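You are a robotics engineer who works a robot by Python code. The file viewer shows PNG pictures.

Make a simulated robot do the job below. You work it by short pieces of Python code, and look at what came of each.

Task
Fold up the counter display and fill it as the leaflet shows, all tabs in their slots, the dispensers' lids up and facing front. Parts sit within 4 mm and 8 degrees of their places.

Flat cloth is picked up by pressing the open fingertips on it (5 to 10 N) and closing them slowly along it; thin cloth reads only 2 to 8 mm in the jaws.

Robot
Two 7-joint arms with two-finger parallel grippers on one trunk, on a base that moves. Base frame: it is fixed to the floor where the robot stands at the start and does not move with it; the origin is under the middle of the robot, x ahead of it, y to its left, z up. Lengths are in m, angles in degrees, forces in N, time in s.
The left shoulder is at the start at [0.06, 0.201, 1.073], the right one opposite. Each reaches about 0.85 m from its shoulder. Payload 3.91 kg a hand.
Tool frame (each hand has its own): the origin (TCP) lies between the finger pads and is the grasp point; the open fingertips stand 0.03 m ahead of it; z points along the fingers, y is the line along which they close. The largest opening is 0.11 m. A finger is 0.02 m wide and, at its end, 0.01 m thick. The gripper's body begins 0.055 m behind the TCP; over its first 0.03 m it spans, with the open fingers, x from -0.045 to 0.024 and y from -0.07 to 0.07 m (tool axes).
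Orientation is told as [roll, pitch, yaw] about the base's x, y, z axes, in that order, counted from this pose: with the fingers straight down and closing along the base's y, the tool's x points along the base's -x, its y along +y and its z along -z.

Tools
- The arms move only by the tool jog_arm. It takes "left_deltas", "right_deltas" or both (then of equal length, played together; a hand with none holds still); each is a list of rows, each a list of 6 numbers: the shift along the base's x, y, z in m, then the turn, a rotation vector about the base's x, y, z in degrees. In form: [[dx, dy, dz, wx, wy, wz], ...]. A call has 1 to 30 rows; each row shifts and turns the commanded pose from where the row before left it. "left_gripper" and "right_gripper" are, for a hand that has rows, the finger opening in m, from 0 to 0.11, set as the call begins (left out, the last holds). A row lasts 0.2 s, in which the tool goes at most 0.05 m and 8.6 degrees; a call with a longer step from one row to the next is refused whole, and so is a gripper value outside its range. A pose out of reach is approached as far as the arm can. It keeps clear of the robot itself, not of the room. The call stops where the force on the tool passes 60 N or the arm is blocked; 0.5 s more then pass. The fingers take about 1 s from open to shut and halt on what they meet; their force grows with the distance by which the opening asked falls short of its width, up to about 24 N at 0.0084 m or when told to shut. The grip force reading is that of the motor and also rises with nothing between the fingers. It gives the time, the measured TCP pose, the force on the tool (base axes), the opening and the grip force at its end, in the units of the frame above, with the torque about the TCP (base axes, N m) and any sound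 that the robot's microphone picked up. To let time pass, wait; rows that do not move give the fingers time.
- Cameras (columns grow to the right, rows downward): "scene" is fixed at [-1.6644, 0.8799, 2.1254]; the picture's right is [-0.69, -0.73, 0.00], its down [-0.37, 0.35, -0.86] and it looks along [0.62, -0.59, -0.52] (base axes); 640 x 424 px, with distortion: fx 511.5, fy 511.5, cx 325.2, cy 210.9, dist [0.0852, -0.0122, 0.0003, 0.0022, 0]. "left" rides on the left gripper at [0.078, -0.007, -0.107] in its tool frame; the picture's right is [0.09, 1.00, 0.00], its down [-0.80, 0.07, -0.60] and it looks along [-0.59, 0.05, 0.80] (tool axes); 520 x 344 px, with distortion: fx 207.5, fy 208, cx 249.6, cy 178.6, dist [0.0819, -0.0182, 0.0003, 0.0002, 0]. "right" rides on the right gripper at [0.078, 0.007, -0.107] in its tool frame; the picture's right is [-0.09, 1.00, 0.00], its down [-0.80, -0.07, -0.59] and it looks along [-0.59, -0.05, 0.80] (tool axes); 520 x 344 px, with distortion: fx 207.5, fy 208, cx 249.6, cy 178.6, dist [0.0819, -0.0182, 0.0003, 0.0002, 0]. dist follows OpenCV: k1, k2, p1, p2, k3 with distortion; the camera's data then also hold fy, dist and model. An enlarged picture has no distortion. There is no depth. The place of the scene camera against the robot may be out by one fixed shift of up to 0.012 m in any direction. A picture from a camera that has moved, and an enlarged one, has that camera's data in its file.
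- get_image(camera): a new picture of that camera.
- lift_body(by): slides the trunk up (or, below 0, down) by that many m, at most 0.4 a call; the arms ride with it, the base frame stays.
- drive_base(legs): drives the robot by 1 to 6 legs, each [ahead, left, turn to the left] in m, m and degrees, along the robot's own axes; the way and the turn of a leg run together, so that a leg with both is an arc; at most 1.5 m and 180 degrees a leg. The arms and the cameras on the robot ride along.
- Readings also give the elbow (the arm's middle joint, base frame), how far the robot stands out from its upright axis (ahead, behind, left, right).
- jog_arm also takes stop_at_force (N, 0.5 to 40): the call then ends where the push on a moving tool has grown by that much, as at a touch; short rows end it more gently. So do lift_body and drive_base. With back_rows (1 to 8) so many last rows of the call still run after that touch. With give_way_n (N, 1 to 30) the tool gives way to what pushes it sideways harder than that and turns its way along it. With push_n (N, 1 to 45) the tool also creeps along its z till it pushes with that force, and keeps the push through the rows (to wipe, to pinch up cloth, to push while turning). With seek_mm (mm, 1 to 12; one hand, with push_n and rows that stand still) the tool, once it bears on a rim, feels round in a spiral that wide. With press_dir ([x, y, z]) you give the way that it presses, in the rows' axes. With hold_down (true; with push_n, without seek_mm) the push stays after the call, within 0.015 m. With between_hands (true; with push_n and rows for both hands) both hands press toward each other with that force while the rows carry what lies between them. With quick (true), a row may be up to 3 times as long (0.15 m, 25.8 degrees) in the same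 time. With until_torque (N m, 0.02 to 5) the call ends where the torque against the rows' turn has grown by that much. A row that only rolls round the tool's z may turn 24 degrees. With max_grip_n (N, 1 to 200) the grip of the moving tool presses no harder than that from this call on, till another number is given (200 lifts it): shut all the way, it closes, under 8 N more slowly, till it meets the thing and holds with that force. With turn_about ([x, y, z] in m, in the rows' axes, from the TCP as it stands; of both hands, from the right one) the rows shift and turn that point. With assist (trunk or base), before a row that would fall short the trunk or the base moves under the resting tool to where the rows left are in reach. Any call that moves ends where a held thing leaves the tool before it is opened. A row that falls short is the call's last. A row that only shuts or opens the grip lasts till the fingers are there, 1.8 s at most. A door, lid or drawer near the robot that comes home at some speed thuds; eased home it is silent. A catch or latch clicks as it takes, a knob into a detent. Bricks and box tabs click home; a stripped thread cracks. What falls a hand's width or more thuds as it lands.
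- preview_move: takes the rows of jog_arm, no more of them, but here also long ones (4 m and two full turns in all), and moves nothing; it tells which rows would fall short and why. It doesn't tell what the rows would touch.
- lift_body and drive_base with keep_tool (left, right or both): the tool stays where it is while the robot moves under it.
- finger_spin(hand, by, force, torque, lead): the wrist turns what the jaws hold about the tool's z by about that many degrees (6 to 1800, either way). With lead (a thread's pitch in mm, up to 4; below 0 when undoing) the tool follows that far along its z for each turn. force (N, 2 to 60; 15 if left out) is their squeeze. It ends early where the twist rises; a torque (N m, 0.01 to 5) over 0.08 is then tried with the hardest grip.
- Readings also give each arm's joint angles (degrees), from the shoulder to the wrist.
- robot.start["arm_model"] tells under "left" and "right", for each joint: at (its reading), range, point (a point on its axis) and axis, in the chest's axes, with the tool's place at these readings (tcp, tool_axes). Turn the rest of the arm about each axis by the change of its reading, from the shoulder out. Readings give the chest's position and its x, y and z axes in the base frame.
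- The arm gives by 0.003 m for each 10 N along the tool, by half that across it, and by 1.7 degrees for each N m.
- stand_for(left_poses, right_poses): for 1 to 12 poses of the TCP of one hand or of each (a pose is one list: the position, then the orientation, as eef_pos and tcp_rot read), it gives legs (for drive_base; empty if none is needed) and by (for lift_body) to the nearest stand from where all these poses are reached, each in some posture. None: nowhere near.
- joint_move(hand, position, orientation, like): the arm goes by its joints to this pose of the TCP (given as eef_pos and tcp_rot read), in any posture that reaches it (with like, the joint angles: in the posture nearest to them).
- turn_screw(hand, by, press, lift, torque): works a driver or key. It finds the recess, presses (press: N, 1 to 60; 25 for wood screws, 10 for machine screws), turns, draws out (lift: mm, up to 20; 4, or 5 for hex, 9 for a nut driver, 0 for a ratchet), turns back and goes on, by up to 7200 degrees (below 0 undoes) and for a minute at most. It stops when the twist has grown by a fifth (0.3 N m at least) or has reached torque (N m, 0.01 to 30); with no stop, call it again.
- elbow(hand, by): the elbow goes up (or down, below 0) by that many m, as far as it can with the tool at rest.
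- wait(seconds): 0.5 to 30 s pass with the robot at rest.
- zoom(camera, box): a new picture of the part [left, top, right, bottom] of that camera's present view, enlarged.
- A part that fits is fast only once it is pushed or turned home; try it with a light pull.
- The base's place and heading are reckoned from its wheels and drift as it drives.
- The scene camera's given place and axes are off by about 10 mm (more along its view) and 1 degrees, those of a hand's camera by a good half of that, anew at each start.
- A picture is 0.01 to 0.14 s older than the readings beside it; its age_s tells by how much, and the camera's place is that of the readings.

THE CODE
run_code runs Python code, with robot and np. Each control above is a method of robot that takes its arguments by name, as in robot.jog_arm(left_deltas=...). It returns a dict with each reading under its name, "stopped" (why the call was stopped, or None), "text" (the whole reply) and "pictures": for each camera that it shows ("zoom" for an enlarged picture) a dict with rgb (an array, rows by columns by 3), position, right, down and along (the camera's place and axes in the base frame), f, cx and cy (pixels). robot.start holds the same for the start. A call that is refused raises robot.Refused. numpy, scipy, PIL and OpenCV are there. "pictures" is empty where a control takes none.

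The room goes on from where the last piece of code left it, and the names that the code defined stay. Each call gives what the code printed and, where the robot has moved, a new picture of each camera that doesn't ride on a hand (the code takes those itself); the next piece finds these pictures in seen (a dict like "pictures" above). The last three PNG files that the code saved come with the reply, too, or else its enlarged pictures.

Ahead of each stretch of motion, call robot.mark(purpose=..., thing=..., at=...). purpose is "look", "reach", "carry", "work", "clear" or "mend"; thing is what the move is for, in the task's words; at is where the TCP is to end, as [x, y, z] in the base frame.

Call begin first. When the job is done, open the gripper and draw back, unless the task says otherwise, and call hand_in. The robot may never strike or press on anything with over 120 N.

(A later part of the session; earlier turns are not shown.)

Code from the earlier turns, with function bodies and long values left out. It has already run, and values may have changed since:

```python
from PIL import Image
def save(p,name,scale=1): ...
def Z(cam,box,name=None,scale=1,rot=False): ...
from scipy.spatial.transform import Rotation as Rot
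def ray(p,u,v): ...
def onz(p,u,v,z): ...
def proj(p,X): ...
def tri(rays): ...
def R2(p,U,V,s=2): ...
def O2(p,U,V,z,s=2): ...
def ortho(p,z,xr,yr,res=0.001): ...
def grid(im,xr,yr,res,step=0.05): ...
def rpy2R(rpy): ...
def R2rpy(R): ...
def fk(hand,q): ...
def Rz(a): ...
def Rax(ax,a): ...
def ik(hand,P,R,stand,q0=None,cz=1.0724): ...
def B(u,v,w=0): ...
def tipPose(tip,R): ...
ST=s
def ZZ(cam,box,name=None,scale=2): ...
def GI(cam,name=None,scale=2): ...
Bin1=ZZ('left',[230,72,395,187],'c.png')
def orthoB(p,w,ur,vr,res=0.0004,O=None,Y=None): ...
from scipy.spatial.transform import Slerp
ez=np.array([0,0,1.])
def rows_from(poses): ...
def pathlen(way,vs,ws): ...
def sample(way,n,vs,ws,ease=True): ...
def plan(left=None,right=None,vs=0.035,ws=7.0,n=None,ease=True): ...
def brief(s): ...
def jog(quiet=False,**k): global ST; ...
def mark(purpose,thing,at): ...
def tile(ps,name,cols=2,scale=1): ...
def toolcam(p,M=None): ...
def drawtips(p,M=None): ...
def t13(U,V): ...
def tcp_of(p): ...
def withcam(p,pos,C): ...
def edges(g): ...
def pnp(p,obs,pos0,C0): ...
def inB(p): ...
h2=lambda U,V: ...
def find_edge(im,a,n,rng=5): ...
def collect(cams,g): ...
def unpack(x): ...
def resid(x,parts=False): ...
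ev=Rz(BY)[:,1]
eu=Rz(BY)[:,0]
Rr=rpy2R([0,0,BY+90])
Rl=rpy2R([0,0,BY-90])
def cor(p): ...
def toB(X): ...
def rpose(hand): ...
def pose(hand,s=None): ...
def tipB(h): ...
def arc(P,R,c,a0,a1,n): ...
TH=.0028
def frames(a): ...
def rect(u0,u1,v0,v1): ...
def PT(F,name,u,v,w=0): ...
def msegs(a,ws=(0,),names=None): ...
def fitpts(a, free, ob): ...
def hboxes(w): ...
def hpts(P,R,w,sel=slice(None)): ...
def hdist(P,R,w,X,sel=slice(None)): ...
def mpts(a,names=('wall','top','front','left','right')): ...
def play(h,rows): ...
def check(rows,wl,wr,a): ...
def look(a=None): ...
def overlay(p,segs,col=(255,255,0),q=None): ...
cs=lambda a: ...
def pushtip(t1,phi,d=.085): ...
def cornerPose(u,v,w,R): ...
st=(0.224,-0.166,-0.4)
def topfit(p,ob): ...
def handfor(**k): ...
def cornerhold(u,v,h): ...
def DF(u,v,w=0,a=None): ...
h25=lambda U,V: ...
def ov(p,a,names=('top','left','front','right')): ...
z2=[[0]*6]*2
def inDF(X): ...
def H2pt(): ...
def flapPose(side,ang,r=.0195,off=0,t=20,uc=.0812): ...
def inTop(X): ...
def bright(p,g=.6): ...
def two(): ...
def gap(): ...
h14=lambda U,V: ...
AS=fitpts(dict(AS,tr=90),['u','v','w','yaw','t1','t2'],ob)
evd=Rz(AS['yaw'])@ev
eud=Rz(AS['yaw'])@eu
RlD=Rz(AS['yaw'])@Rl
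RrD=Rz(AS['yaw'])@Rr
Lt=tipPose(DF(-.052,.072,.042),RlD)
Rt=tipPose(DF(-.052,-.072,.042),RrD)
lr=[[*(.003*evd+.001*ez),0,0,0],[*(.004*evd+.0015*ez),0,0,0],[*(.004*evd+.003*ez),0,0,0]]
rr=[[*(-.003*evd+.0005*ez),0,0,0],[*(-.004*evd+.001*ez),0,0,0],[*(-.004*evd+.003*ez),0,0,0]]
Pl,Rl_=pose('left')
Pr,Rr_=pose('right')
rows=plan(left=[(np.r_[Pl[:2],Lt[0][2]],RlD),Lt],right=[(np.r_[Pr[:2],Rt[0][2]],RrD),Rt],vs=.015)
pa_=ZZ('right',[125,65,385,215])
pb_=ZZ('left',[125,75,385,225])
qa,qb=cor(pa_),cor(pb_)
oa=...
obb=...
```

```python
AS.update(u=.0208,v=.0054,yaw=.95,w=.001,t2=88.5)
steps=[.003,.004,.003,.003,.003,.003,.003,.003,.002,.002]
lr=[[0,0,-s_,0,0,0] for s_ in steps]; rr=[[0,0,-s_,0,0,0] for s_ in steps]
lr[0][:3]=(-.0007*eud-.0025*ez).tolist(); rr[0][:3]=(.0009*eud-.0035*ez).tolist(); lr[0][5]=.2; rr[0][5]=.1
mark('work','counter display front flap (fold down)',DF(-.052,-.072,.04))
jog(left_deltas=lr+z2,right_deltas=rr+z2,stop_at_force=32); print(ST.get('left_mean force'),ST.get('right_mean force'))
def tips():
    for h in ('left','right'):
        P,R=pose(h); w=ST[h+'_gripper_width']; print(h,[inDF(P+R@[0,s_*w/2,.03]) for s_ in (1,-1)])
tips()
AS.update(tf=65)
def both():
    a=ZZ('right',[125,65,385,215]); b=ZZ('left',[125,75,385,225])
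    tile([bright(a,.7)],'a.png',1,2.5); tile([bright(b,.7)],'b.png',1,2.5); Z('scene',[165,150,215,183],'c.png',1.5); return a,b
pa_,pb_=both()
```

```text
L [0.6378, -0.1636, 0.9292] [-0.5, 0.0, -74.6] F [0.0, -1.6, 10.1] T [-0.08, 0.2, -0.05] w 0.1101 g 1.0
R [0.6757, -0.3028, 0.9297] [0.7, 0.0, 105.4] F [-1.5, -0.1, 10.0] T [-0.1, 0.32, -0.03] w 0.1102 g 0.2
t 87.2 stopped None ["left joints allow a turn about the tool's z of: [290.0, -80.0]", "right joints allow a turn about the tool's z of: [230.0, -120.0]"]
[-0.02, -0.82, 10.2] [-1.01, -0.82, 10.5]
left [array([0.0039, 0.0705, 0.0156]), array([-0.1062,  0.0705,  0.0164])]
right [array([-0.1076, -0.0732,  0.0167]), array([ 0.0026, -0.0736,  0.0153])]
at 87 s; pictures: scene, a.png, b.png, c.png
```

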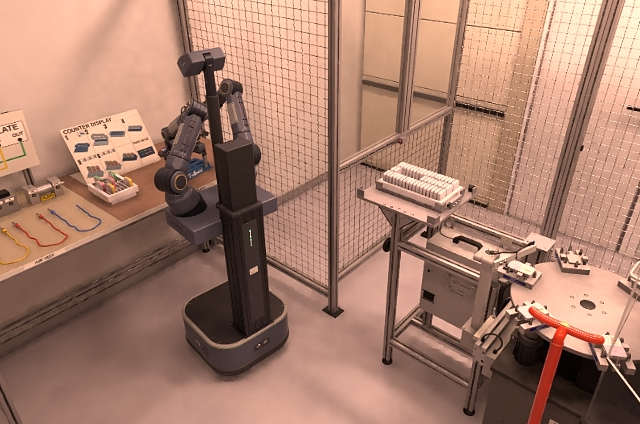

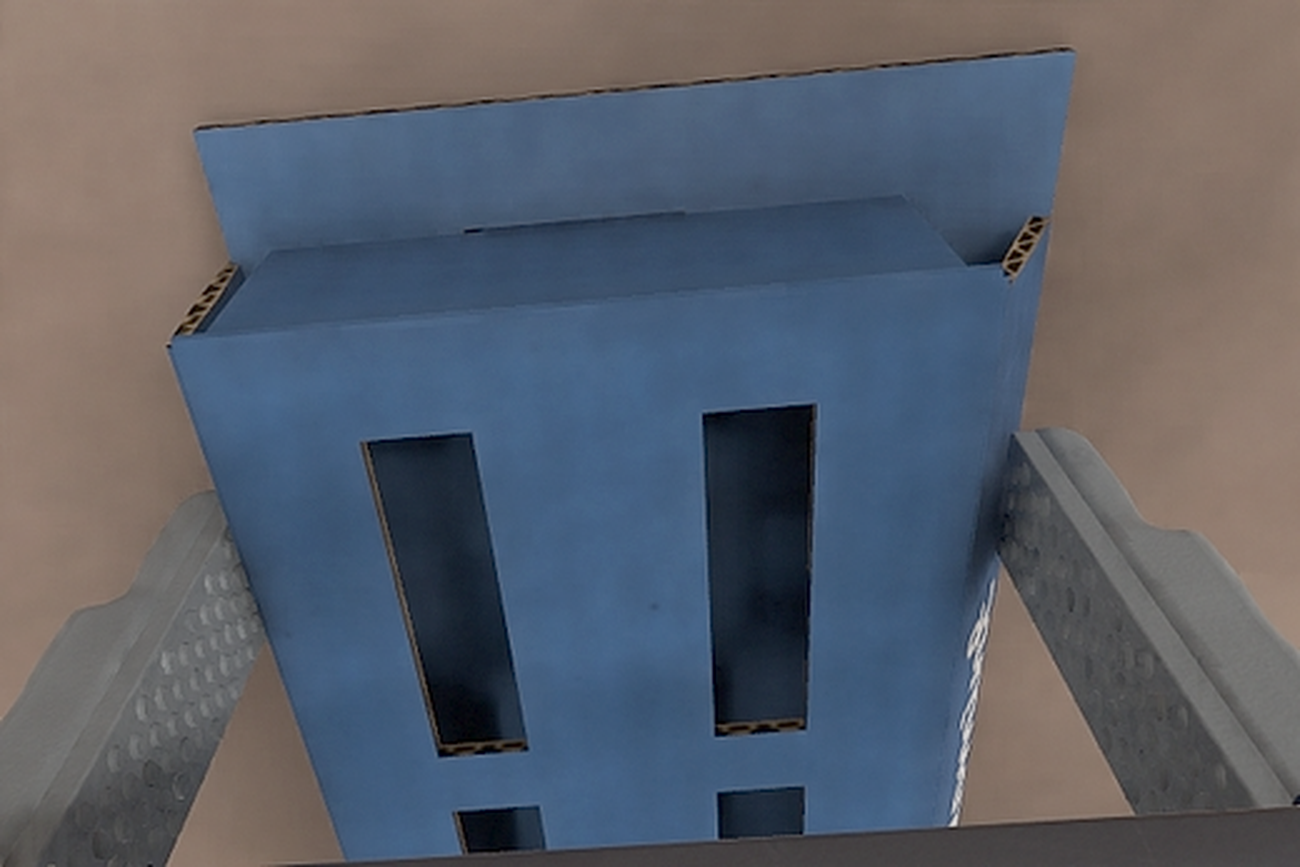

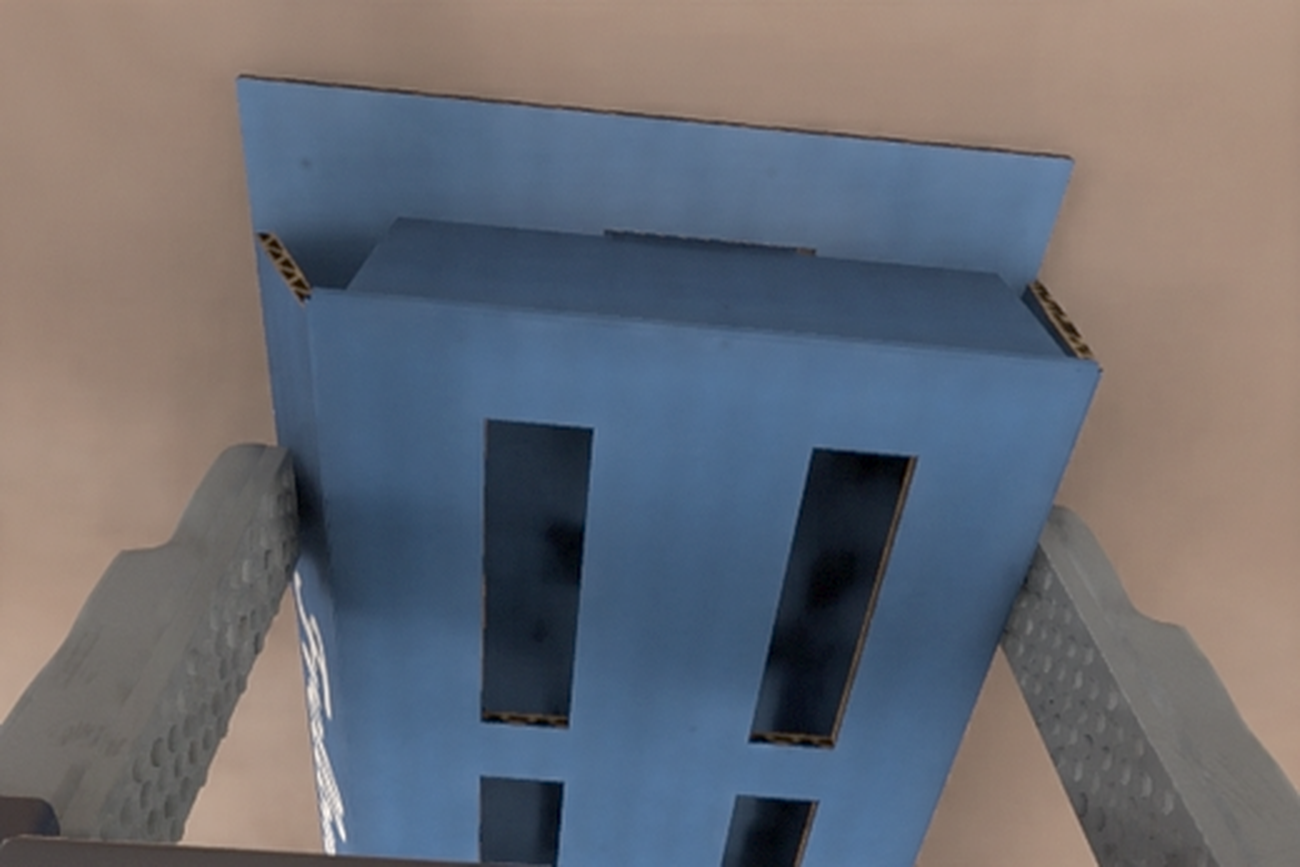

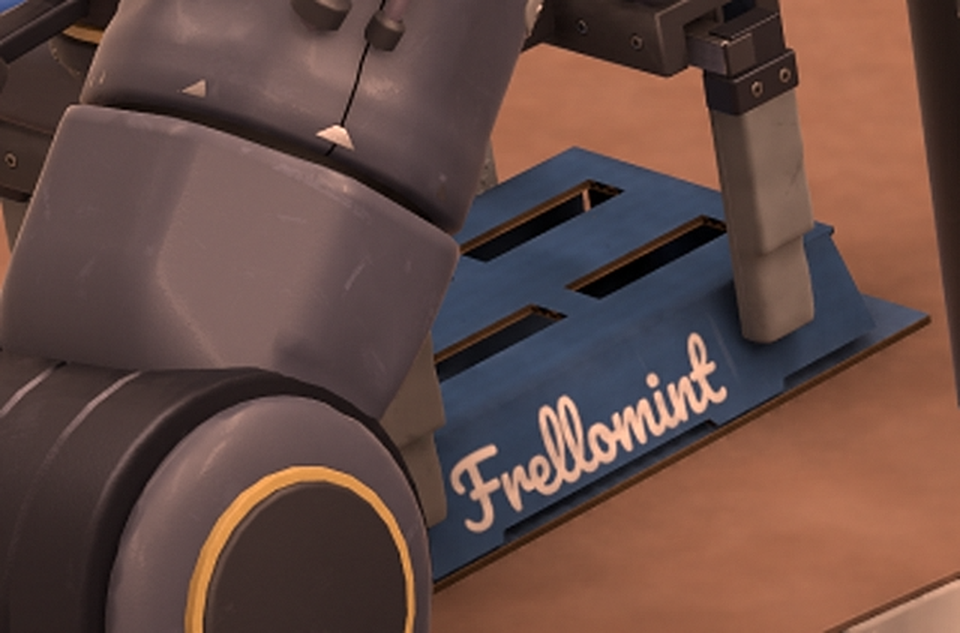

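```python
AS.update(u=.0225,t2=89.8); c=H2pt()
rr=np.array(rows_from(arc(*pose('right'),c,0,-1.6,4))); lr=np.array(rows_from(arc(*pose('left'),c,0,-1.6,4)))
for a in (rr,lr): a[0,2]+=.0014; a[1,2]+=.001
mark('work','counter display front flap (squeeze it square)',pose('right')[0]+.002*ez)
jog(left_deltas=lr.tolist()+z2*2,right_deltas=rr.tolist()+z2*2,left_gripper=0.09,right_gripper=0.09); print(ST.get('left_mean force'),ST.get('right_mean force'))
tips(); pa_,pb_=both()
```

```text
L [0.6394, -0.1634, 0.9304] [-1.4, 0.2, -74.5] F [0.8, -2.2, 0.8] T [0.39, -0.21, -0.01] w 0.102 g 23.2
R [0.6764, -0.3024, 0.9291] [2.0, 0.1, 105.4] F [0.1, 1.2, 2.1] T [-0.17, -0.02, -0.07] w 0.102 g 23.4
t 88.9 stopped None ["left joints allow a turn about the tool's z of: [290.0, -80.0]", "right joints allow a turn about the tool's z of: [230.0, -120.0]"]
[-0.14, 0.19, 1.56] [1.18, 0.84, 2.06]
left [array([-0.0027,  0.0703,  0.0157]), array([-0.1046,  0.0704,  0.018 ])]
right [array([-0.1053, -0.0736,  0.0187]), array([-0.0033, -0.0739,  0.0153])]
at 89 s; pictures: scene, a.png, b.png, c.png
```

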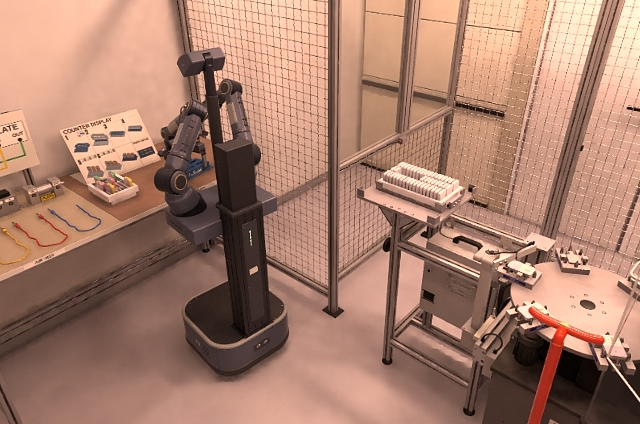

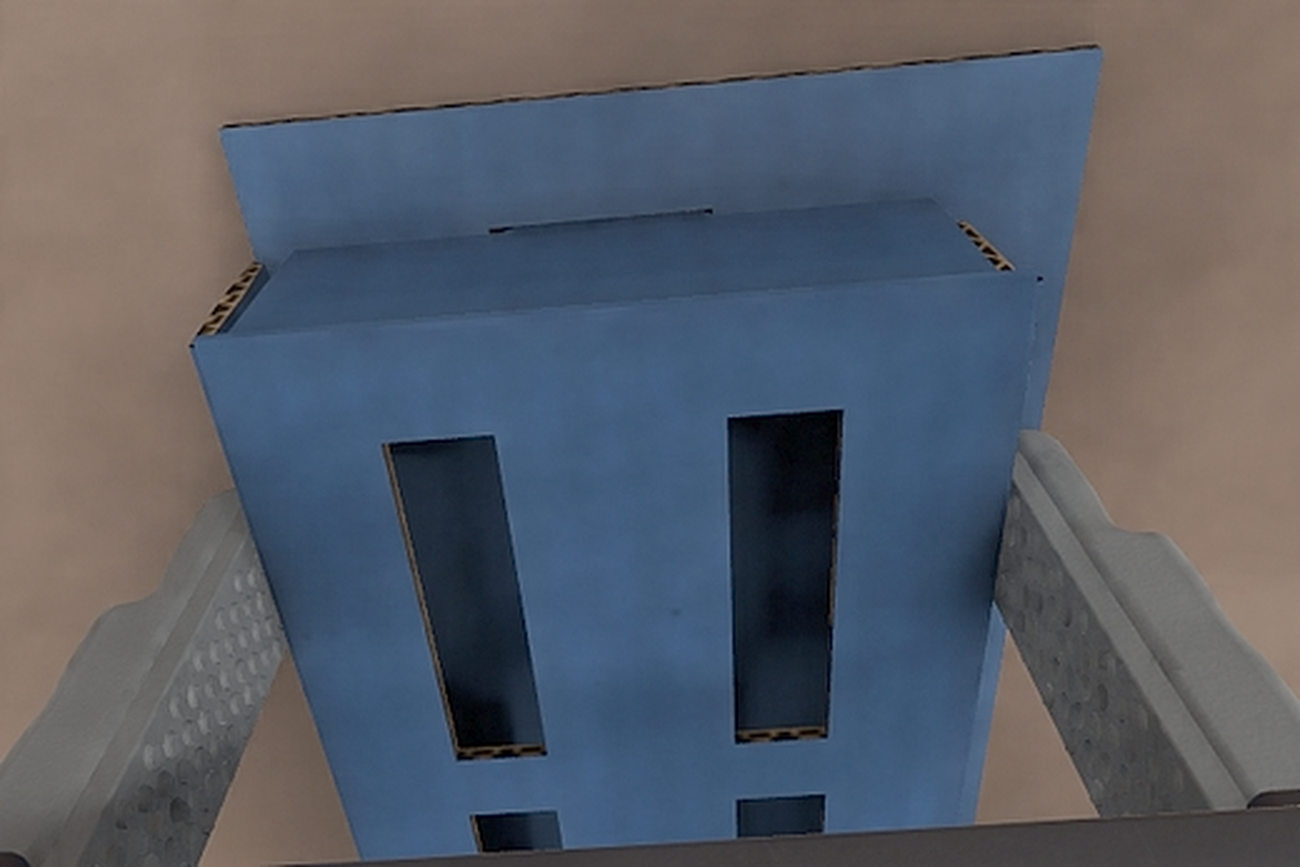

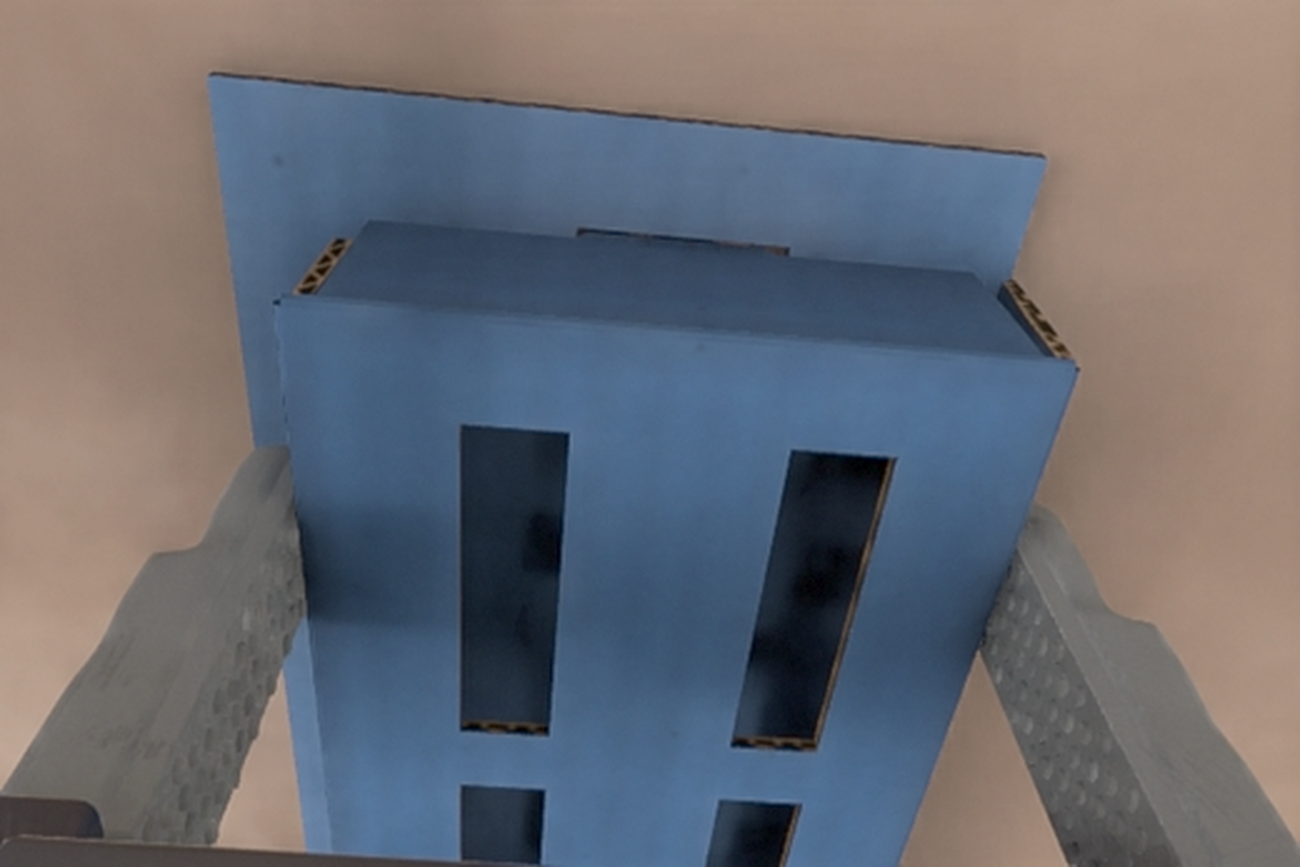

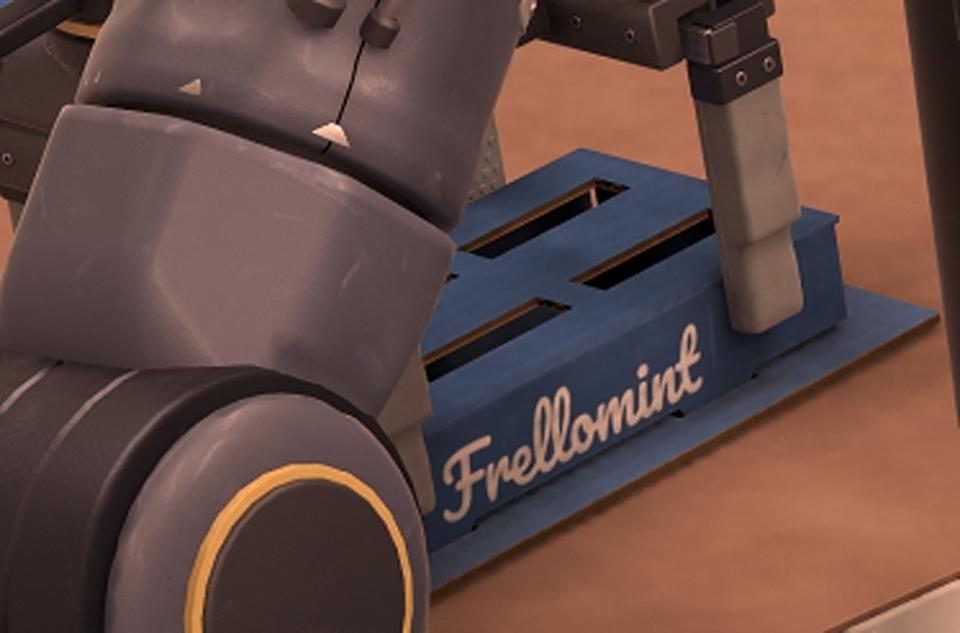

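```python
AS.update(u=.0185,tf=90); c=H2pt()
rr=np.array(rows_from(arc(*pose('right'),c,0,2.4,5))); lr=np.array(rows_from(arc(*pose('left'),c,0,2.1,5)))
for a in (rr,lr): a[:,2]-=.0003
mark('work','counter display front tabs (press into their slots)',pose('right')[0]-.002*ez)
jog(left_deltas=lr.tolist()+z2,right_deltas=rr.tolist()+z2); print(ST.get('left_mean force'),ST.get('right_mean force'))
tips(); pa_,pb_=both()
```

```text
L [0.6374, -0.163, 0.9279] [0.7, 0.1, -74.5] F [1.9, -3.1, 7.4] T [0.06, 0.02, 0.03] w 0.1019 g 23.8
R [0.6746, -0.3017, 0.9272] [-0.2, 0.0, 105.5] F [-1.3, 1.5, 5.5] T [-0.04, 0.12, -0.08] w 0.102 g 23.2
t 90.4 stopped None ["left joints allow a turn about the tool's z of: [290.0, -80.0]", "right joints allow a turn about the tool's z of: [230.0, -120.0]", 'heard: click, click']
[1.07, -3.56, 6.51] [-1.78, 1.43, 7.16]
left [array([0.0009, 0.0712, 0.0157]), array([-0.101 ,  0.071 ,  0.0145])]
right [array([-0.1018, -0.0731,  0.0153]), array([ 0.0002, -0.0733,  0.0156])]
at 90 s; pictures: scene, a.png, b.png, c.png
```

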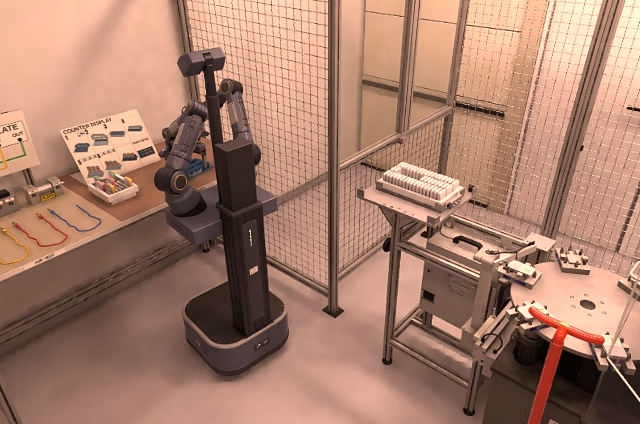

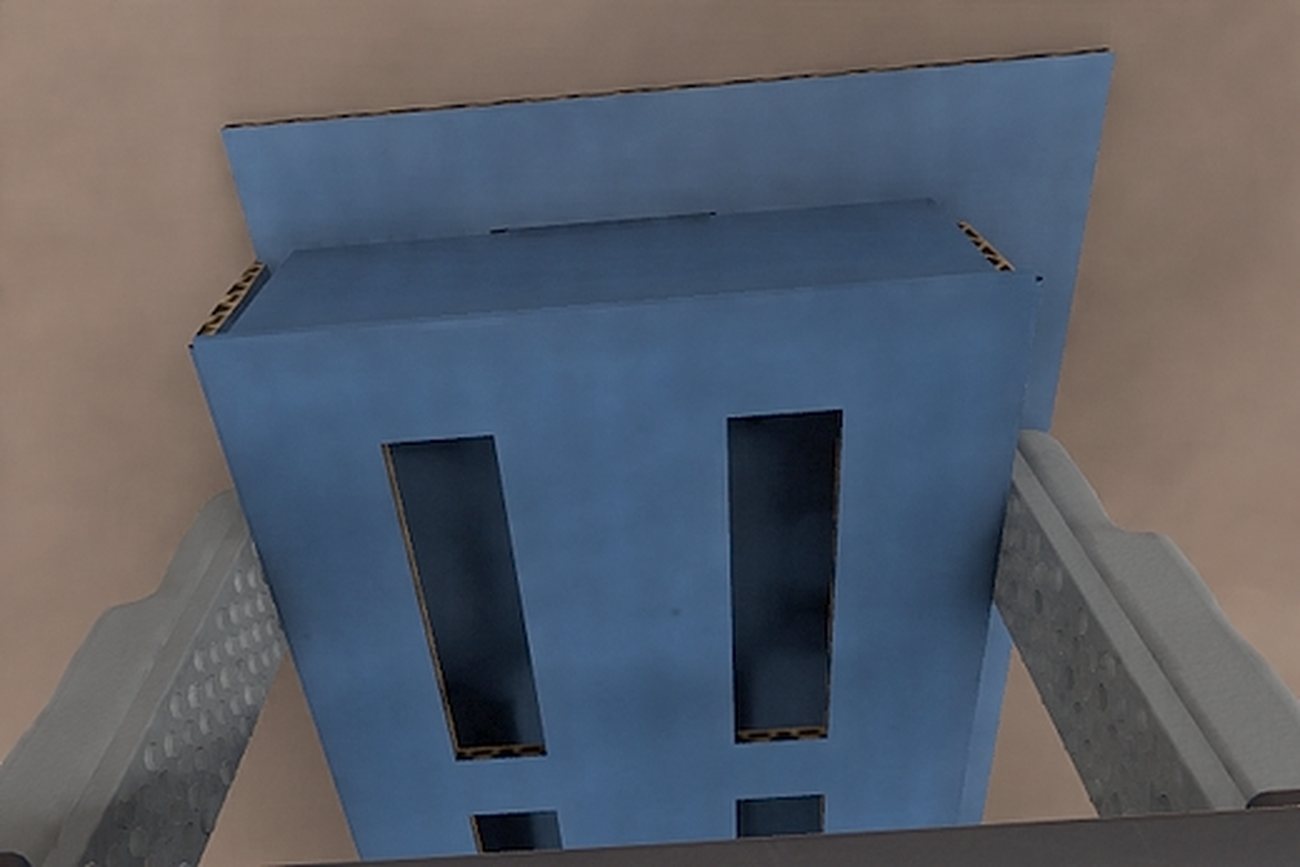

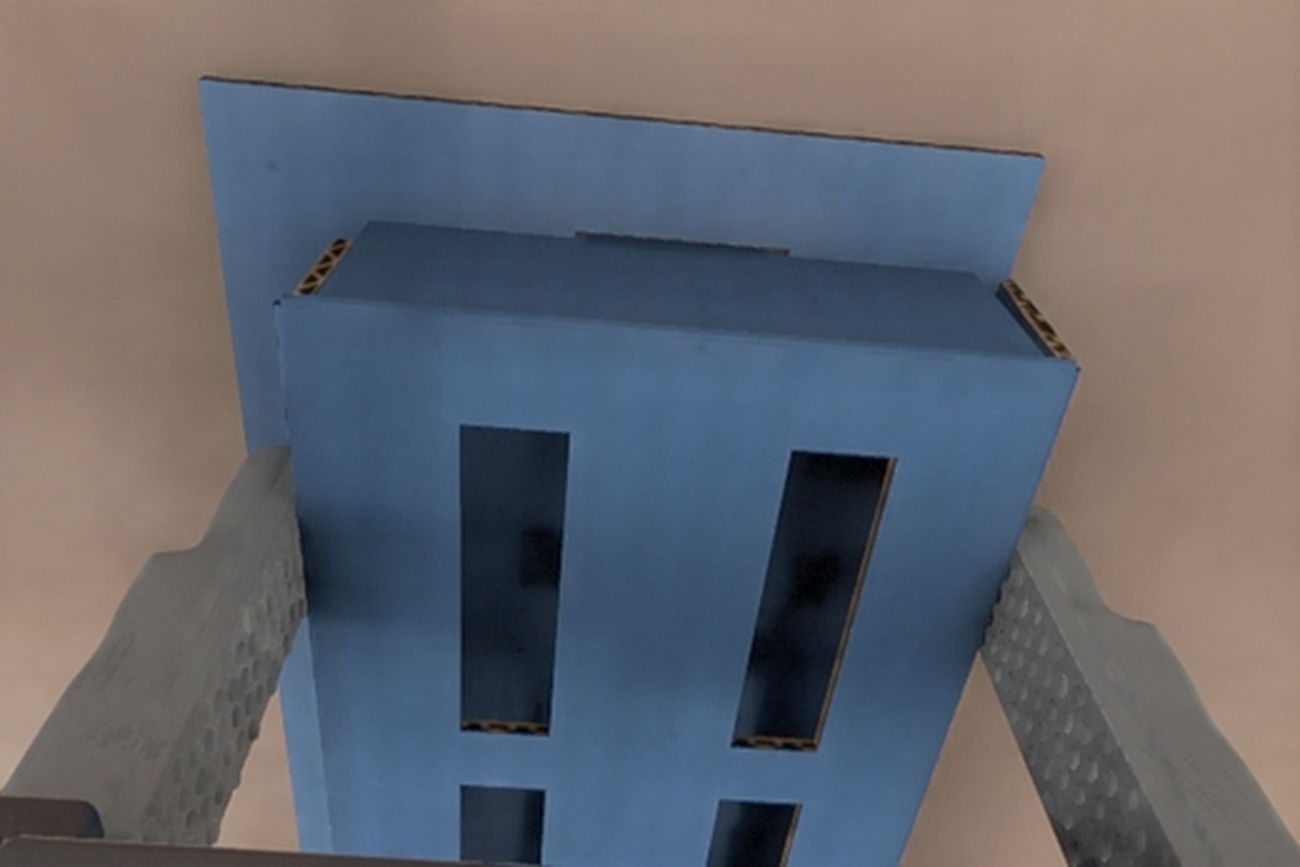

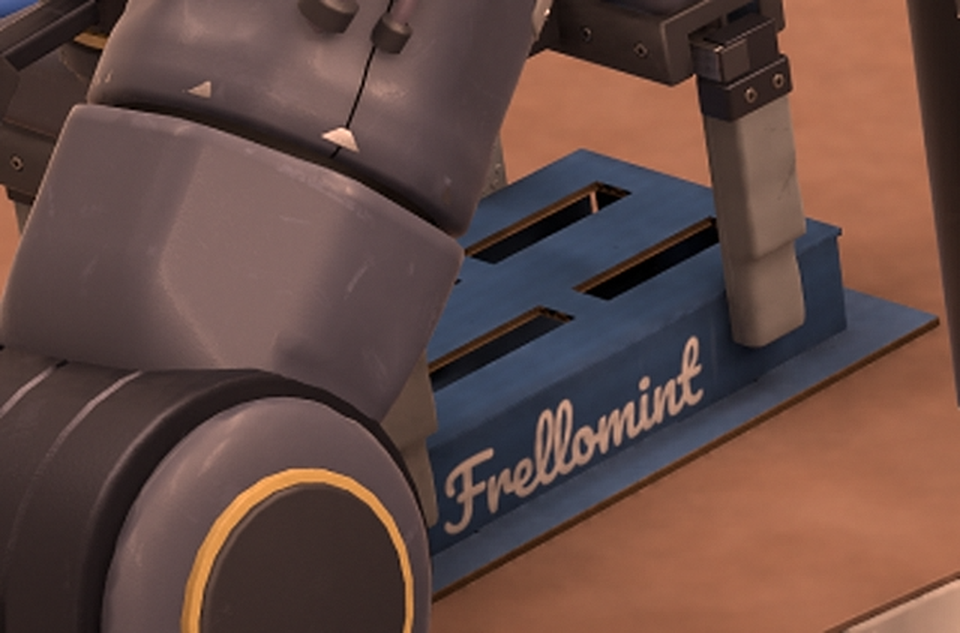

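```python
AS.update(t1=90,t2=90,u=.0178)
xr=(0.58,0.82);yr=(0.04,0.27); res=.00025
im=ortho(cor(Bin1),0.968,xr,yr,res); Image.fromarray(grid(im,xr,yr,res,.02)).save('a.png')
q0=np.array(ST['left_joint angles']); print(q0)
for n,P,y in (('G1',[.755,.128,.975],6.7),('Y2',[.63,.186,.975],6.7),('BL',DF(-.028,.068,.09),105.5),('FL',DF(-.072,.068,.09),105.5),('BR',DF(-.028,-.068,.09),105.5),('FR',DF(-.072,-.068,.09),105.5)):
    q_=q0.copy(); q_[6]=10 if y<50 else 150; print(n,*[np.round(v,2) for v in ik('left',np.array(P),rpy2R([0,0,y]),st,q_)])
```

```text
[ -71.8   64.2  -62.   102.5 -136.4  -54.7  100.8]
G1 [ -23.87   44.98  -50.92   81.75 -164.    -61.09  164.44] 0.0 [0.5  0.02 1.33]
Y2 [ -33.14   32.56  -68.17  105.87 -164.    -51.39  149.37] 0.0 [0.44 0.04 1.37]
BL [-32.66  40.32  -3.74  96.08 -18.22  55.27 147.47] 0.0 [0.47 0.01 1.36]
FL [-37.52  37.46  -4.17 103.03 -17.69  52.46 152.29] 0.0 [0.45 0.01 1.37]
BR [-38.85  58.31   1.06  69.29 -17.69  66.6  154.52] 0.0 [ 0.51 -0.08  1.3 ]
FR [-42.98  55.47   0.75  76.45 -16.81  63.28 159.01] 0.0 [ 0.49 -0.08  1.32]
at 90 s; pictures: a.png
```

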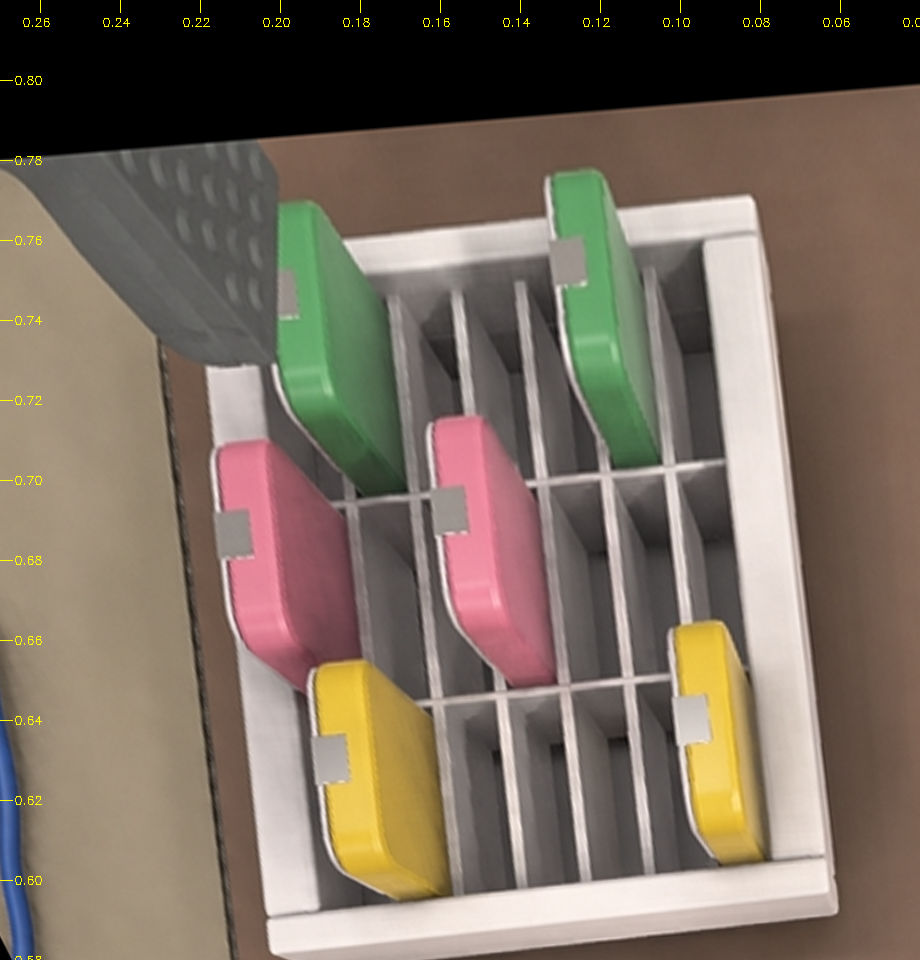

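```python
DISP=dict(G1=(.7547,.1258),G2=(.7465,.198),P1=(.6925,.1555),P2=(.6868,.2095),Y1=(.6403,.0948),Y2=(.6303,.1852)); CY=6.4; ZT=.968
Rpick=rpy2R([0,0,CY-180]); RlD=Rz(AS['yaw'])@Rl
def cyc(k,u,v):
    x,y=DISP[k]
    return [(np.array([x,y,1.03]),Rpick),(np.array([x,y,.975]),Rpick),(np.array([x,y,1.07]),Rpick),(DF(u,v,.19),RlD),(DF(u,v,.09),RlD),(DF(u,v,.15),RlD)]
Pl,Rl_=pose('left'); Pr,Rr_=pose('right')
Rpark=Rz(-40)@Rax(eu,15)@Rr; Ppark=tipPose(DF(-.19,-.215,.07),Rpark)
for seq_ in ([('P1',-.028,-.068),('Y1',-.028,0),('G1',-.028,.068)],[('P2',-.072,-.068),('Y2',-.072,0),('G2',-.072,.068)]):
    W=[(Pl,Rl_),(Pl+.03*ez,Rl_)]+sum([cyc(*a) for a in seq_],[])
    WR=[(Pr,Rr_),(Pr+.03*ez,Rr_)]+[Ppark]*(len(W)-2)
    print(robot.preview_move(left_deltas=rows_from(W),right_deltas=rows_from(WR))['text'])
    q_=q0.copy()
    for w_ in W[3::3]:
        q_,e,el=ik('left',*w_,st,q_); print(np.round(q_),round(e,1),el)
X=hpts(*Ppark,.11); print(Ppark[0],X[np.argmin(X[:,1])],ik('right',*Ppark,st,np.array(ST['right_joint angles'])))
```

```text
every row is in reach
[ -29.   38.  -58.   95. -164.  -56.  -23.] 0.0 [0.4676 0.0306 1.3566]
[ -58.   63.  -35.   69. -164.  -66.  134.] 0.0 [ 0.4447 -0.1534  1.303 ]
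[ -45.   35.  -66.  109. -164.  -50.  -17.] 0.0 [ 0.4208 -0.0013  1.3798]
[ -59.   55.  -38.   84. -164.  -60.  128.] 0.0 [ 0.427  -0.1238  1.3347]
[ -24.   45.  -51.   82. -164.  -61.  -16.] 0.0 [0.5017 0.0234 1.3311]
[ -59.   49.  -43.   96. -164.  -55.  120.] 0.0 [ 0.4119 -0.095   1.3575]
every row is in reach
[ -21.   37.  -58.   92. -164.  -57.  -29.] 0.0 [0.4748 0.0572 1.3509]
[ -63.   61.  -34.   76. -164.  -63.  138.] 0.0 [ 0.4167 -0.1553  1.3187]
[ -33.   33.  -68.  106. -164.  -51.  -31.] 0.0 [0.4361 0.0377 1.3746]
[ -64.   53.  -38.   91. -164.  -57.  131.] 0.0 [ 0.3988 -0.1241  1.3481]
[ -16.   43.  -51.   79. -164.  -62.  -24.] 0.0 [0.5077 0.0591 1.325 ]
[ -66.   46.  -44.  103. -164.  -52.  124.] 0.0 [ 0.3825 -0.0939  1.3693]
[ 0.5748 -0.4835  0.9817] [ 0.5446 -0.6405  1.0956] (array([ 21.3924,   6.8714,  -1.6831, 118.3264,  -4.4308,  46.6545,
       -86.313 ]), np.float64(0.0003137789262900738), array([ 0.3176, -0.4971,  1.3829]))
at 90 s; pictures: scene
```

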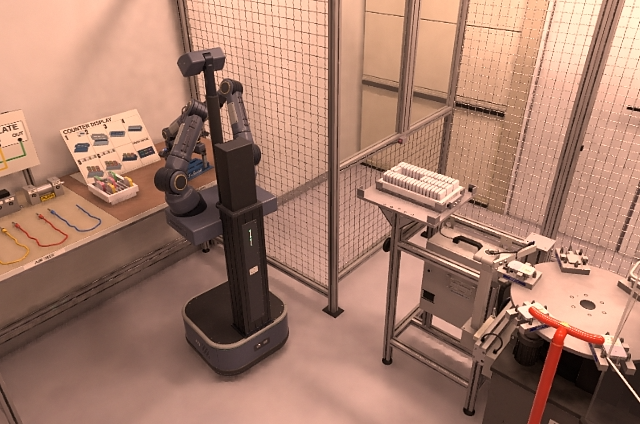

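```python
Ppark=tipPose(DF(-.17,-.19,.07),Rpark)
mark('clear','counter display',Pr+.025*ez)
up=[[0,0,.001,0,0,0]]*2+[[0]*6]*2+[[0,0,.008,0,0,0],[0,0,.018,0,0,0]]
jog(left_deltas=up,right_deltas=up,left_gripper=0.11,right_gripper=0.11)
pa_,pb_=both(); DisplayViews=[pa_,pb_]
def hover(k): x,y=DISP[k]; return (np.array([x,y,ZT+.03+.012]),Rpick)
def obstacles(names):
    out=[]
    for k in names:
        g_=np.stack(np.meshgrid(np.linspace(-.027,.027,8),[-.0066,.0066],np.linspace(-.08,0,9)),-1).reshape(-1,3); out.append(g_@Rz(CY).T+[*DISP[k],ZT])
    return np.vstack(out)
def goto_pick(k,right=None,z0=0):
    Pl,Rl_=pose('left'); Ph,Rh=hover(k); sl=Slerp([0,1],Rot.from_matrix([Rl_,Rh]))
    m=Pl+.55*(Ph-Pl); m[2]=Ph[2]+.018
    return plan(left=[(m,sl(.55).as_matrix()),(Ph,Rh)],right=right,vs=.04,ws=7.5)
rows=goto_pick('P1',[Ppark]); check(rows,.11,.11,AS)
print([int(1e3*hdist(P,R,.05,obstacles(DISP))) for P,R in play('left',rows)])
t=robot.preview_move(**rows)['text']; print(t)
if t.startswith('every'):
    mark('reach','pink dispenser',hover('P1')[0])
    jog(**rows,left_gripper=0.032); print(ST['left_joint angles'],pose('left')[0]-hover('P1')[0])
    pk=ZZ('left',[175,95,335,215],'a.png',2.5); tile([bright(GI('right'),.75)],'b.png',1,2); Z('scene',[158,145,218,185],'c.png',1.5)
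```

```text
L [0.6373, -0.1645, 0.9561] [0.7, 0.2, -74.5] F [0.2, 0.0, 0.0] T [-0.05, 0.03, 0.02] w 0.11 g 0.0
R [0.6765, -0.3018, 0.9543] [-0.6, -0.2, 105.6] F [0.4, 0.2, 0.4] T [-0.01, 0.06, 0.01] w 0.11 g 0.1
t 92.2 stopped None ["left joints allow a turn about the tool's z of: [290.0, -80.0]", "right joints allow a turn about the tool's z of: [260.0, -120.0]"]
hands [61, 88, 120, 152, 184, 218, 252, 286, 319, 352, 384, 416, 448, 477, 493]
L-card [19, 33, 50, 68, 81, 95, 108, 119, 130, 143, 157, 173, 190, 205, 214]
R-card [13, 15, 17, 20, 23, 29, 37, 47, 58, 69, 80, 91, 103, 113, 119]
L z [50, 63, 78, 90, 100, 108, 114, 116, 116, 115, 114, 112, 107, 102, 98]
R z [42, 44, 45, 47, 49, 50, 52, 54, 56, 58, 61, 63, 65, 67, 68]
[144, 140, 134, 133, 130, 105, 81, 59, 40, 29, 28, 27, 21, 17, 17]
every row is in reach
L [0.6911, 0.1565, 1.0093] [-0.2, -0.1, -173.8] F [0.3, 0.6, 0.2] T [0.0, -0.03, -0.01] w 0.0321 g 0.1
R [0.5872, -0.4525, 0.9808] [0.2, -14.9, 64.6] F [0.6, 0.4, -0.3] T [0.05, 0.04, 0.02] w 0.11 g 0.0
t 95.7 stopped None ["left joints allow a turn about the tool's z of: [150.0, -230.0]", "right joints allow a turn about the tool's z of: [260.0, -100.0]"]
[-39.1, 48.9, -81.5, 93.2, -145.7, -66.9, -37.1] [-0.0011  0.0019 -0.0007]
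at 96 s; pictures: scene, a.png, b.png, c.png
```

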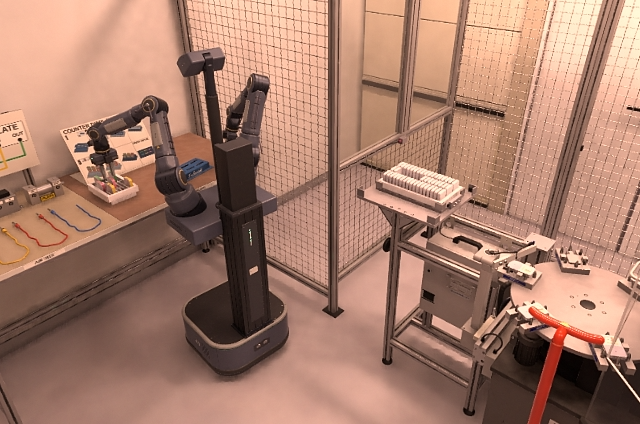

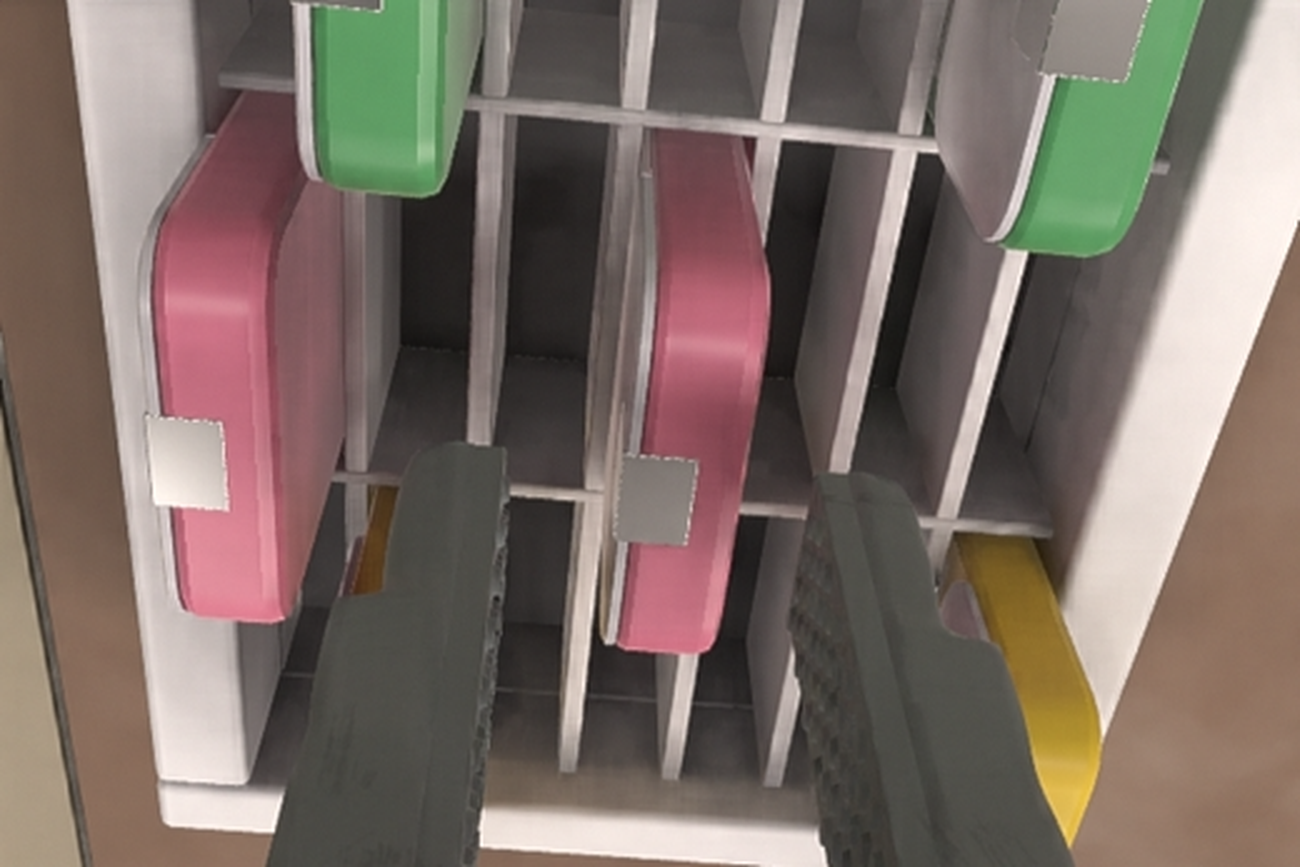

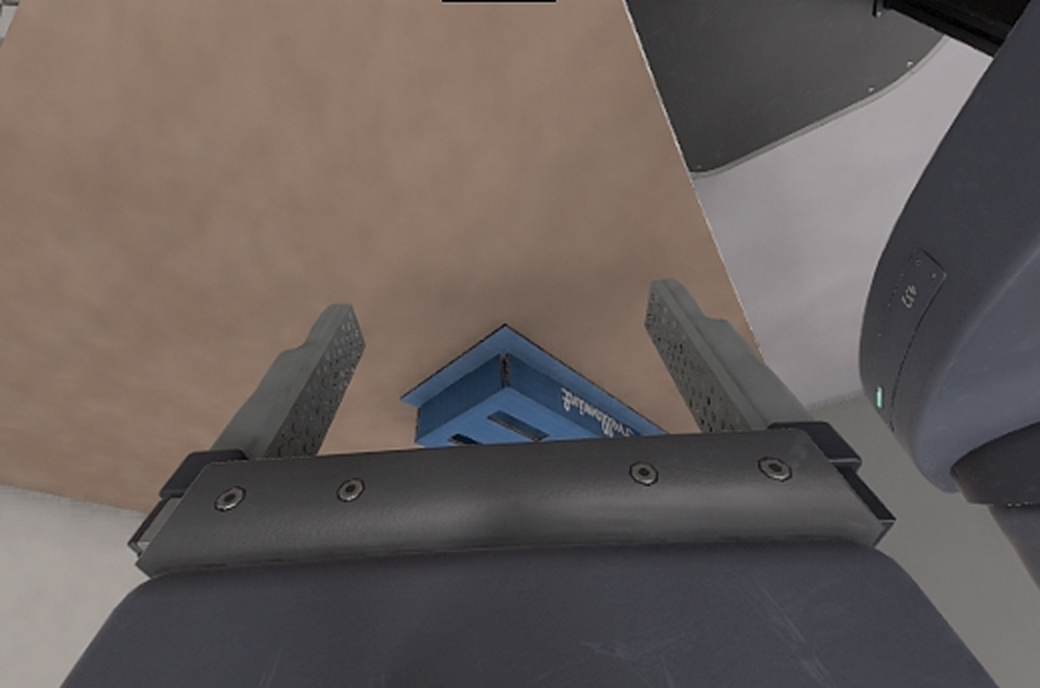

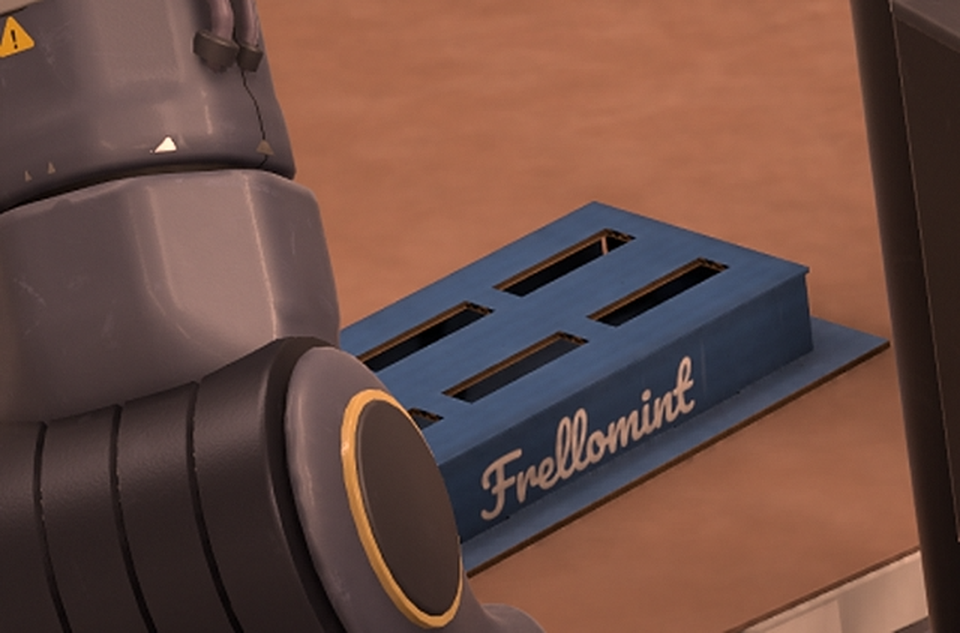

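```python
q=cor(pk)
for a,b in (((657,500),(513,442)),((188,463),(694,439))): print(tri([R2(q,*a,2.5),R2(cor(Bin1),*b)]))
def inTool(p,X): P,R=tcp_of(p); return R.T@(X-P)
for a in ((657,500),(618,497),(742,505),(650,330),(768,340),(610,610),(722,618),(188,463)): X=O2(q,*a,ZT,2.5); print(X,inTool(pk,X))
tile([bright(DisplayViews[0],.7),bright(DisplayViews[1],.7)],'a.png',2,1.4)
tile([bright(ZZ('right',[195,155,335,228]),.6)],'b.png',1,2.5)
```

```text
(array([0.6907, 0.1571, 0.9706]), [0.00013888705445721857, 0.0001388870544571431])
(array([0.6851, 0.211 , 0.9709]), [9.28705087179271e-05, 9.287050871794613e-05])
[0.6891 0.1568 0.968 ] [-0.0025  0.0009  0.0413]
[0.6886 0.1615 0.968 ] [-0.0025 -0.0037  0.0413]
[0.6904 0.1468 0.968 ] [-0.0023  0.011   0.0412]
[0.7105 0.1623 0.968 ] [ 0.0194 -0.0022  0.0413]
[0.7119 0.1493 0.968 ] [0.0194 0.011  0.0412]
[0.6721 0.1591 0.968 ] [-0.0191 -0.0033  0.0413]
[0.6737 0.1451 0.968 ] [-0.0191  0.0108  0.0412]
[0.6832 0.2116 0.968 ] [-0.0023 -0.0542  0.0416]
at 96 s; pictures: a.png, b.png
```

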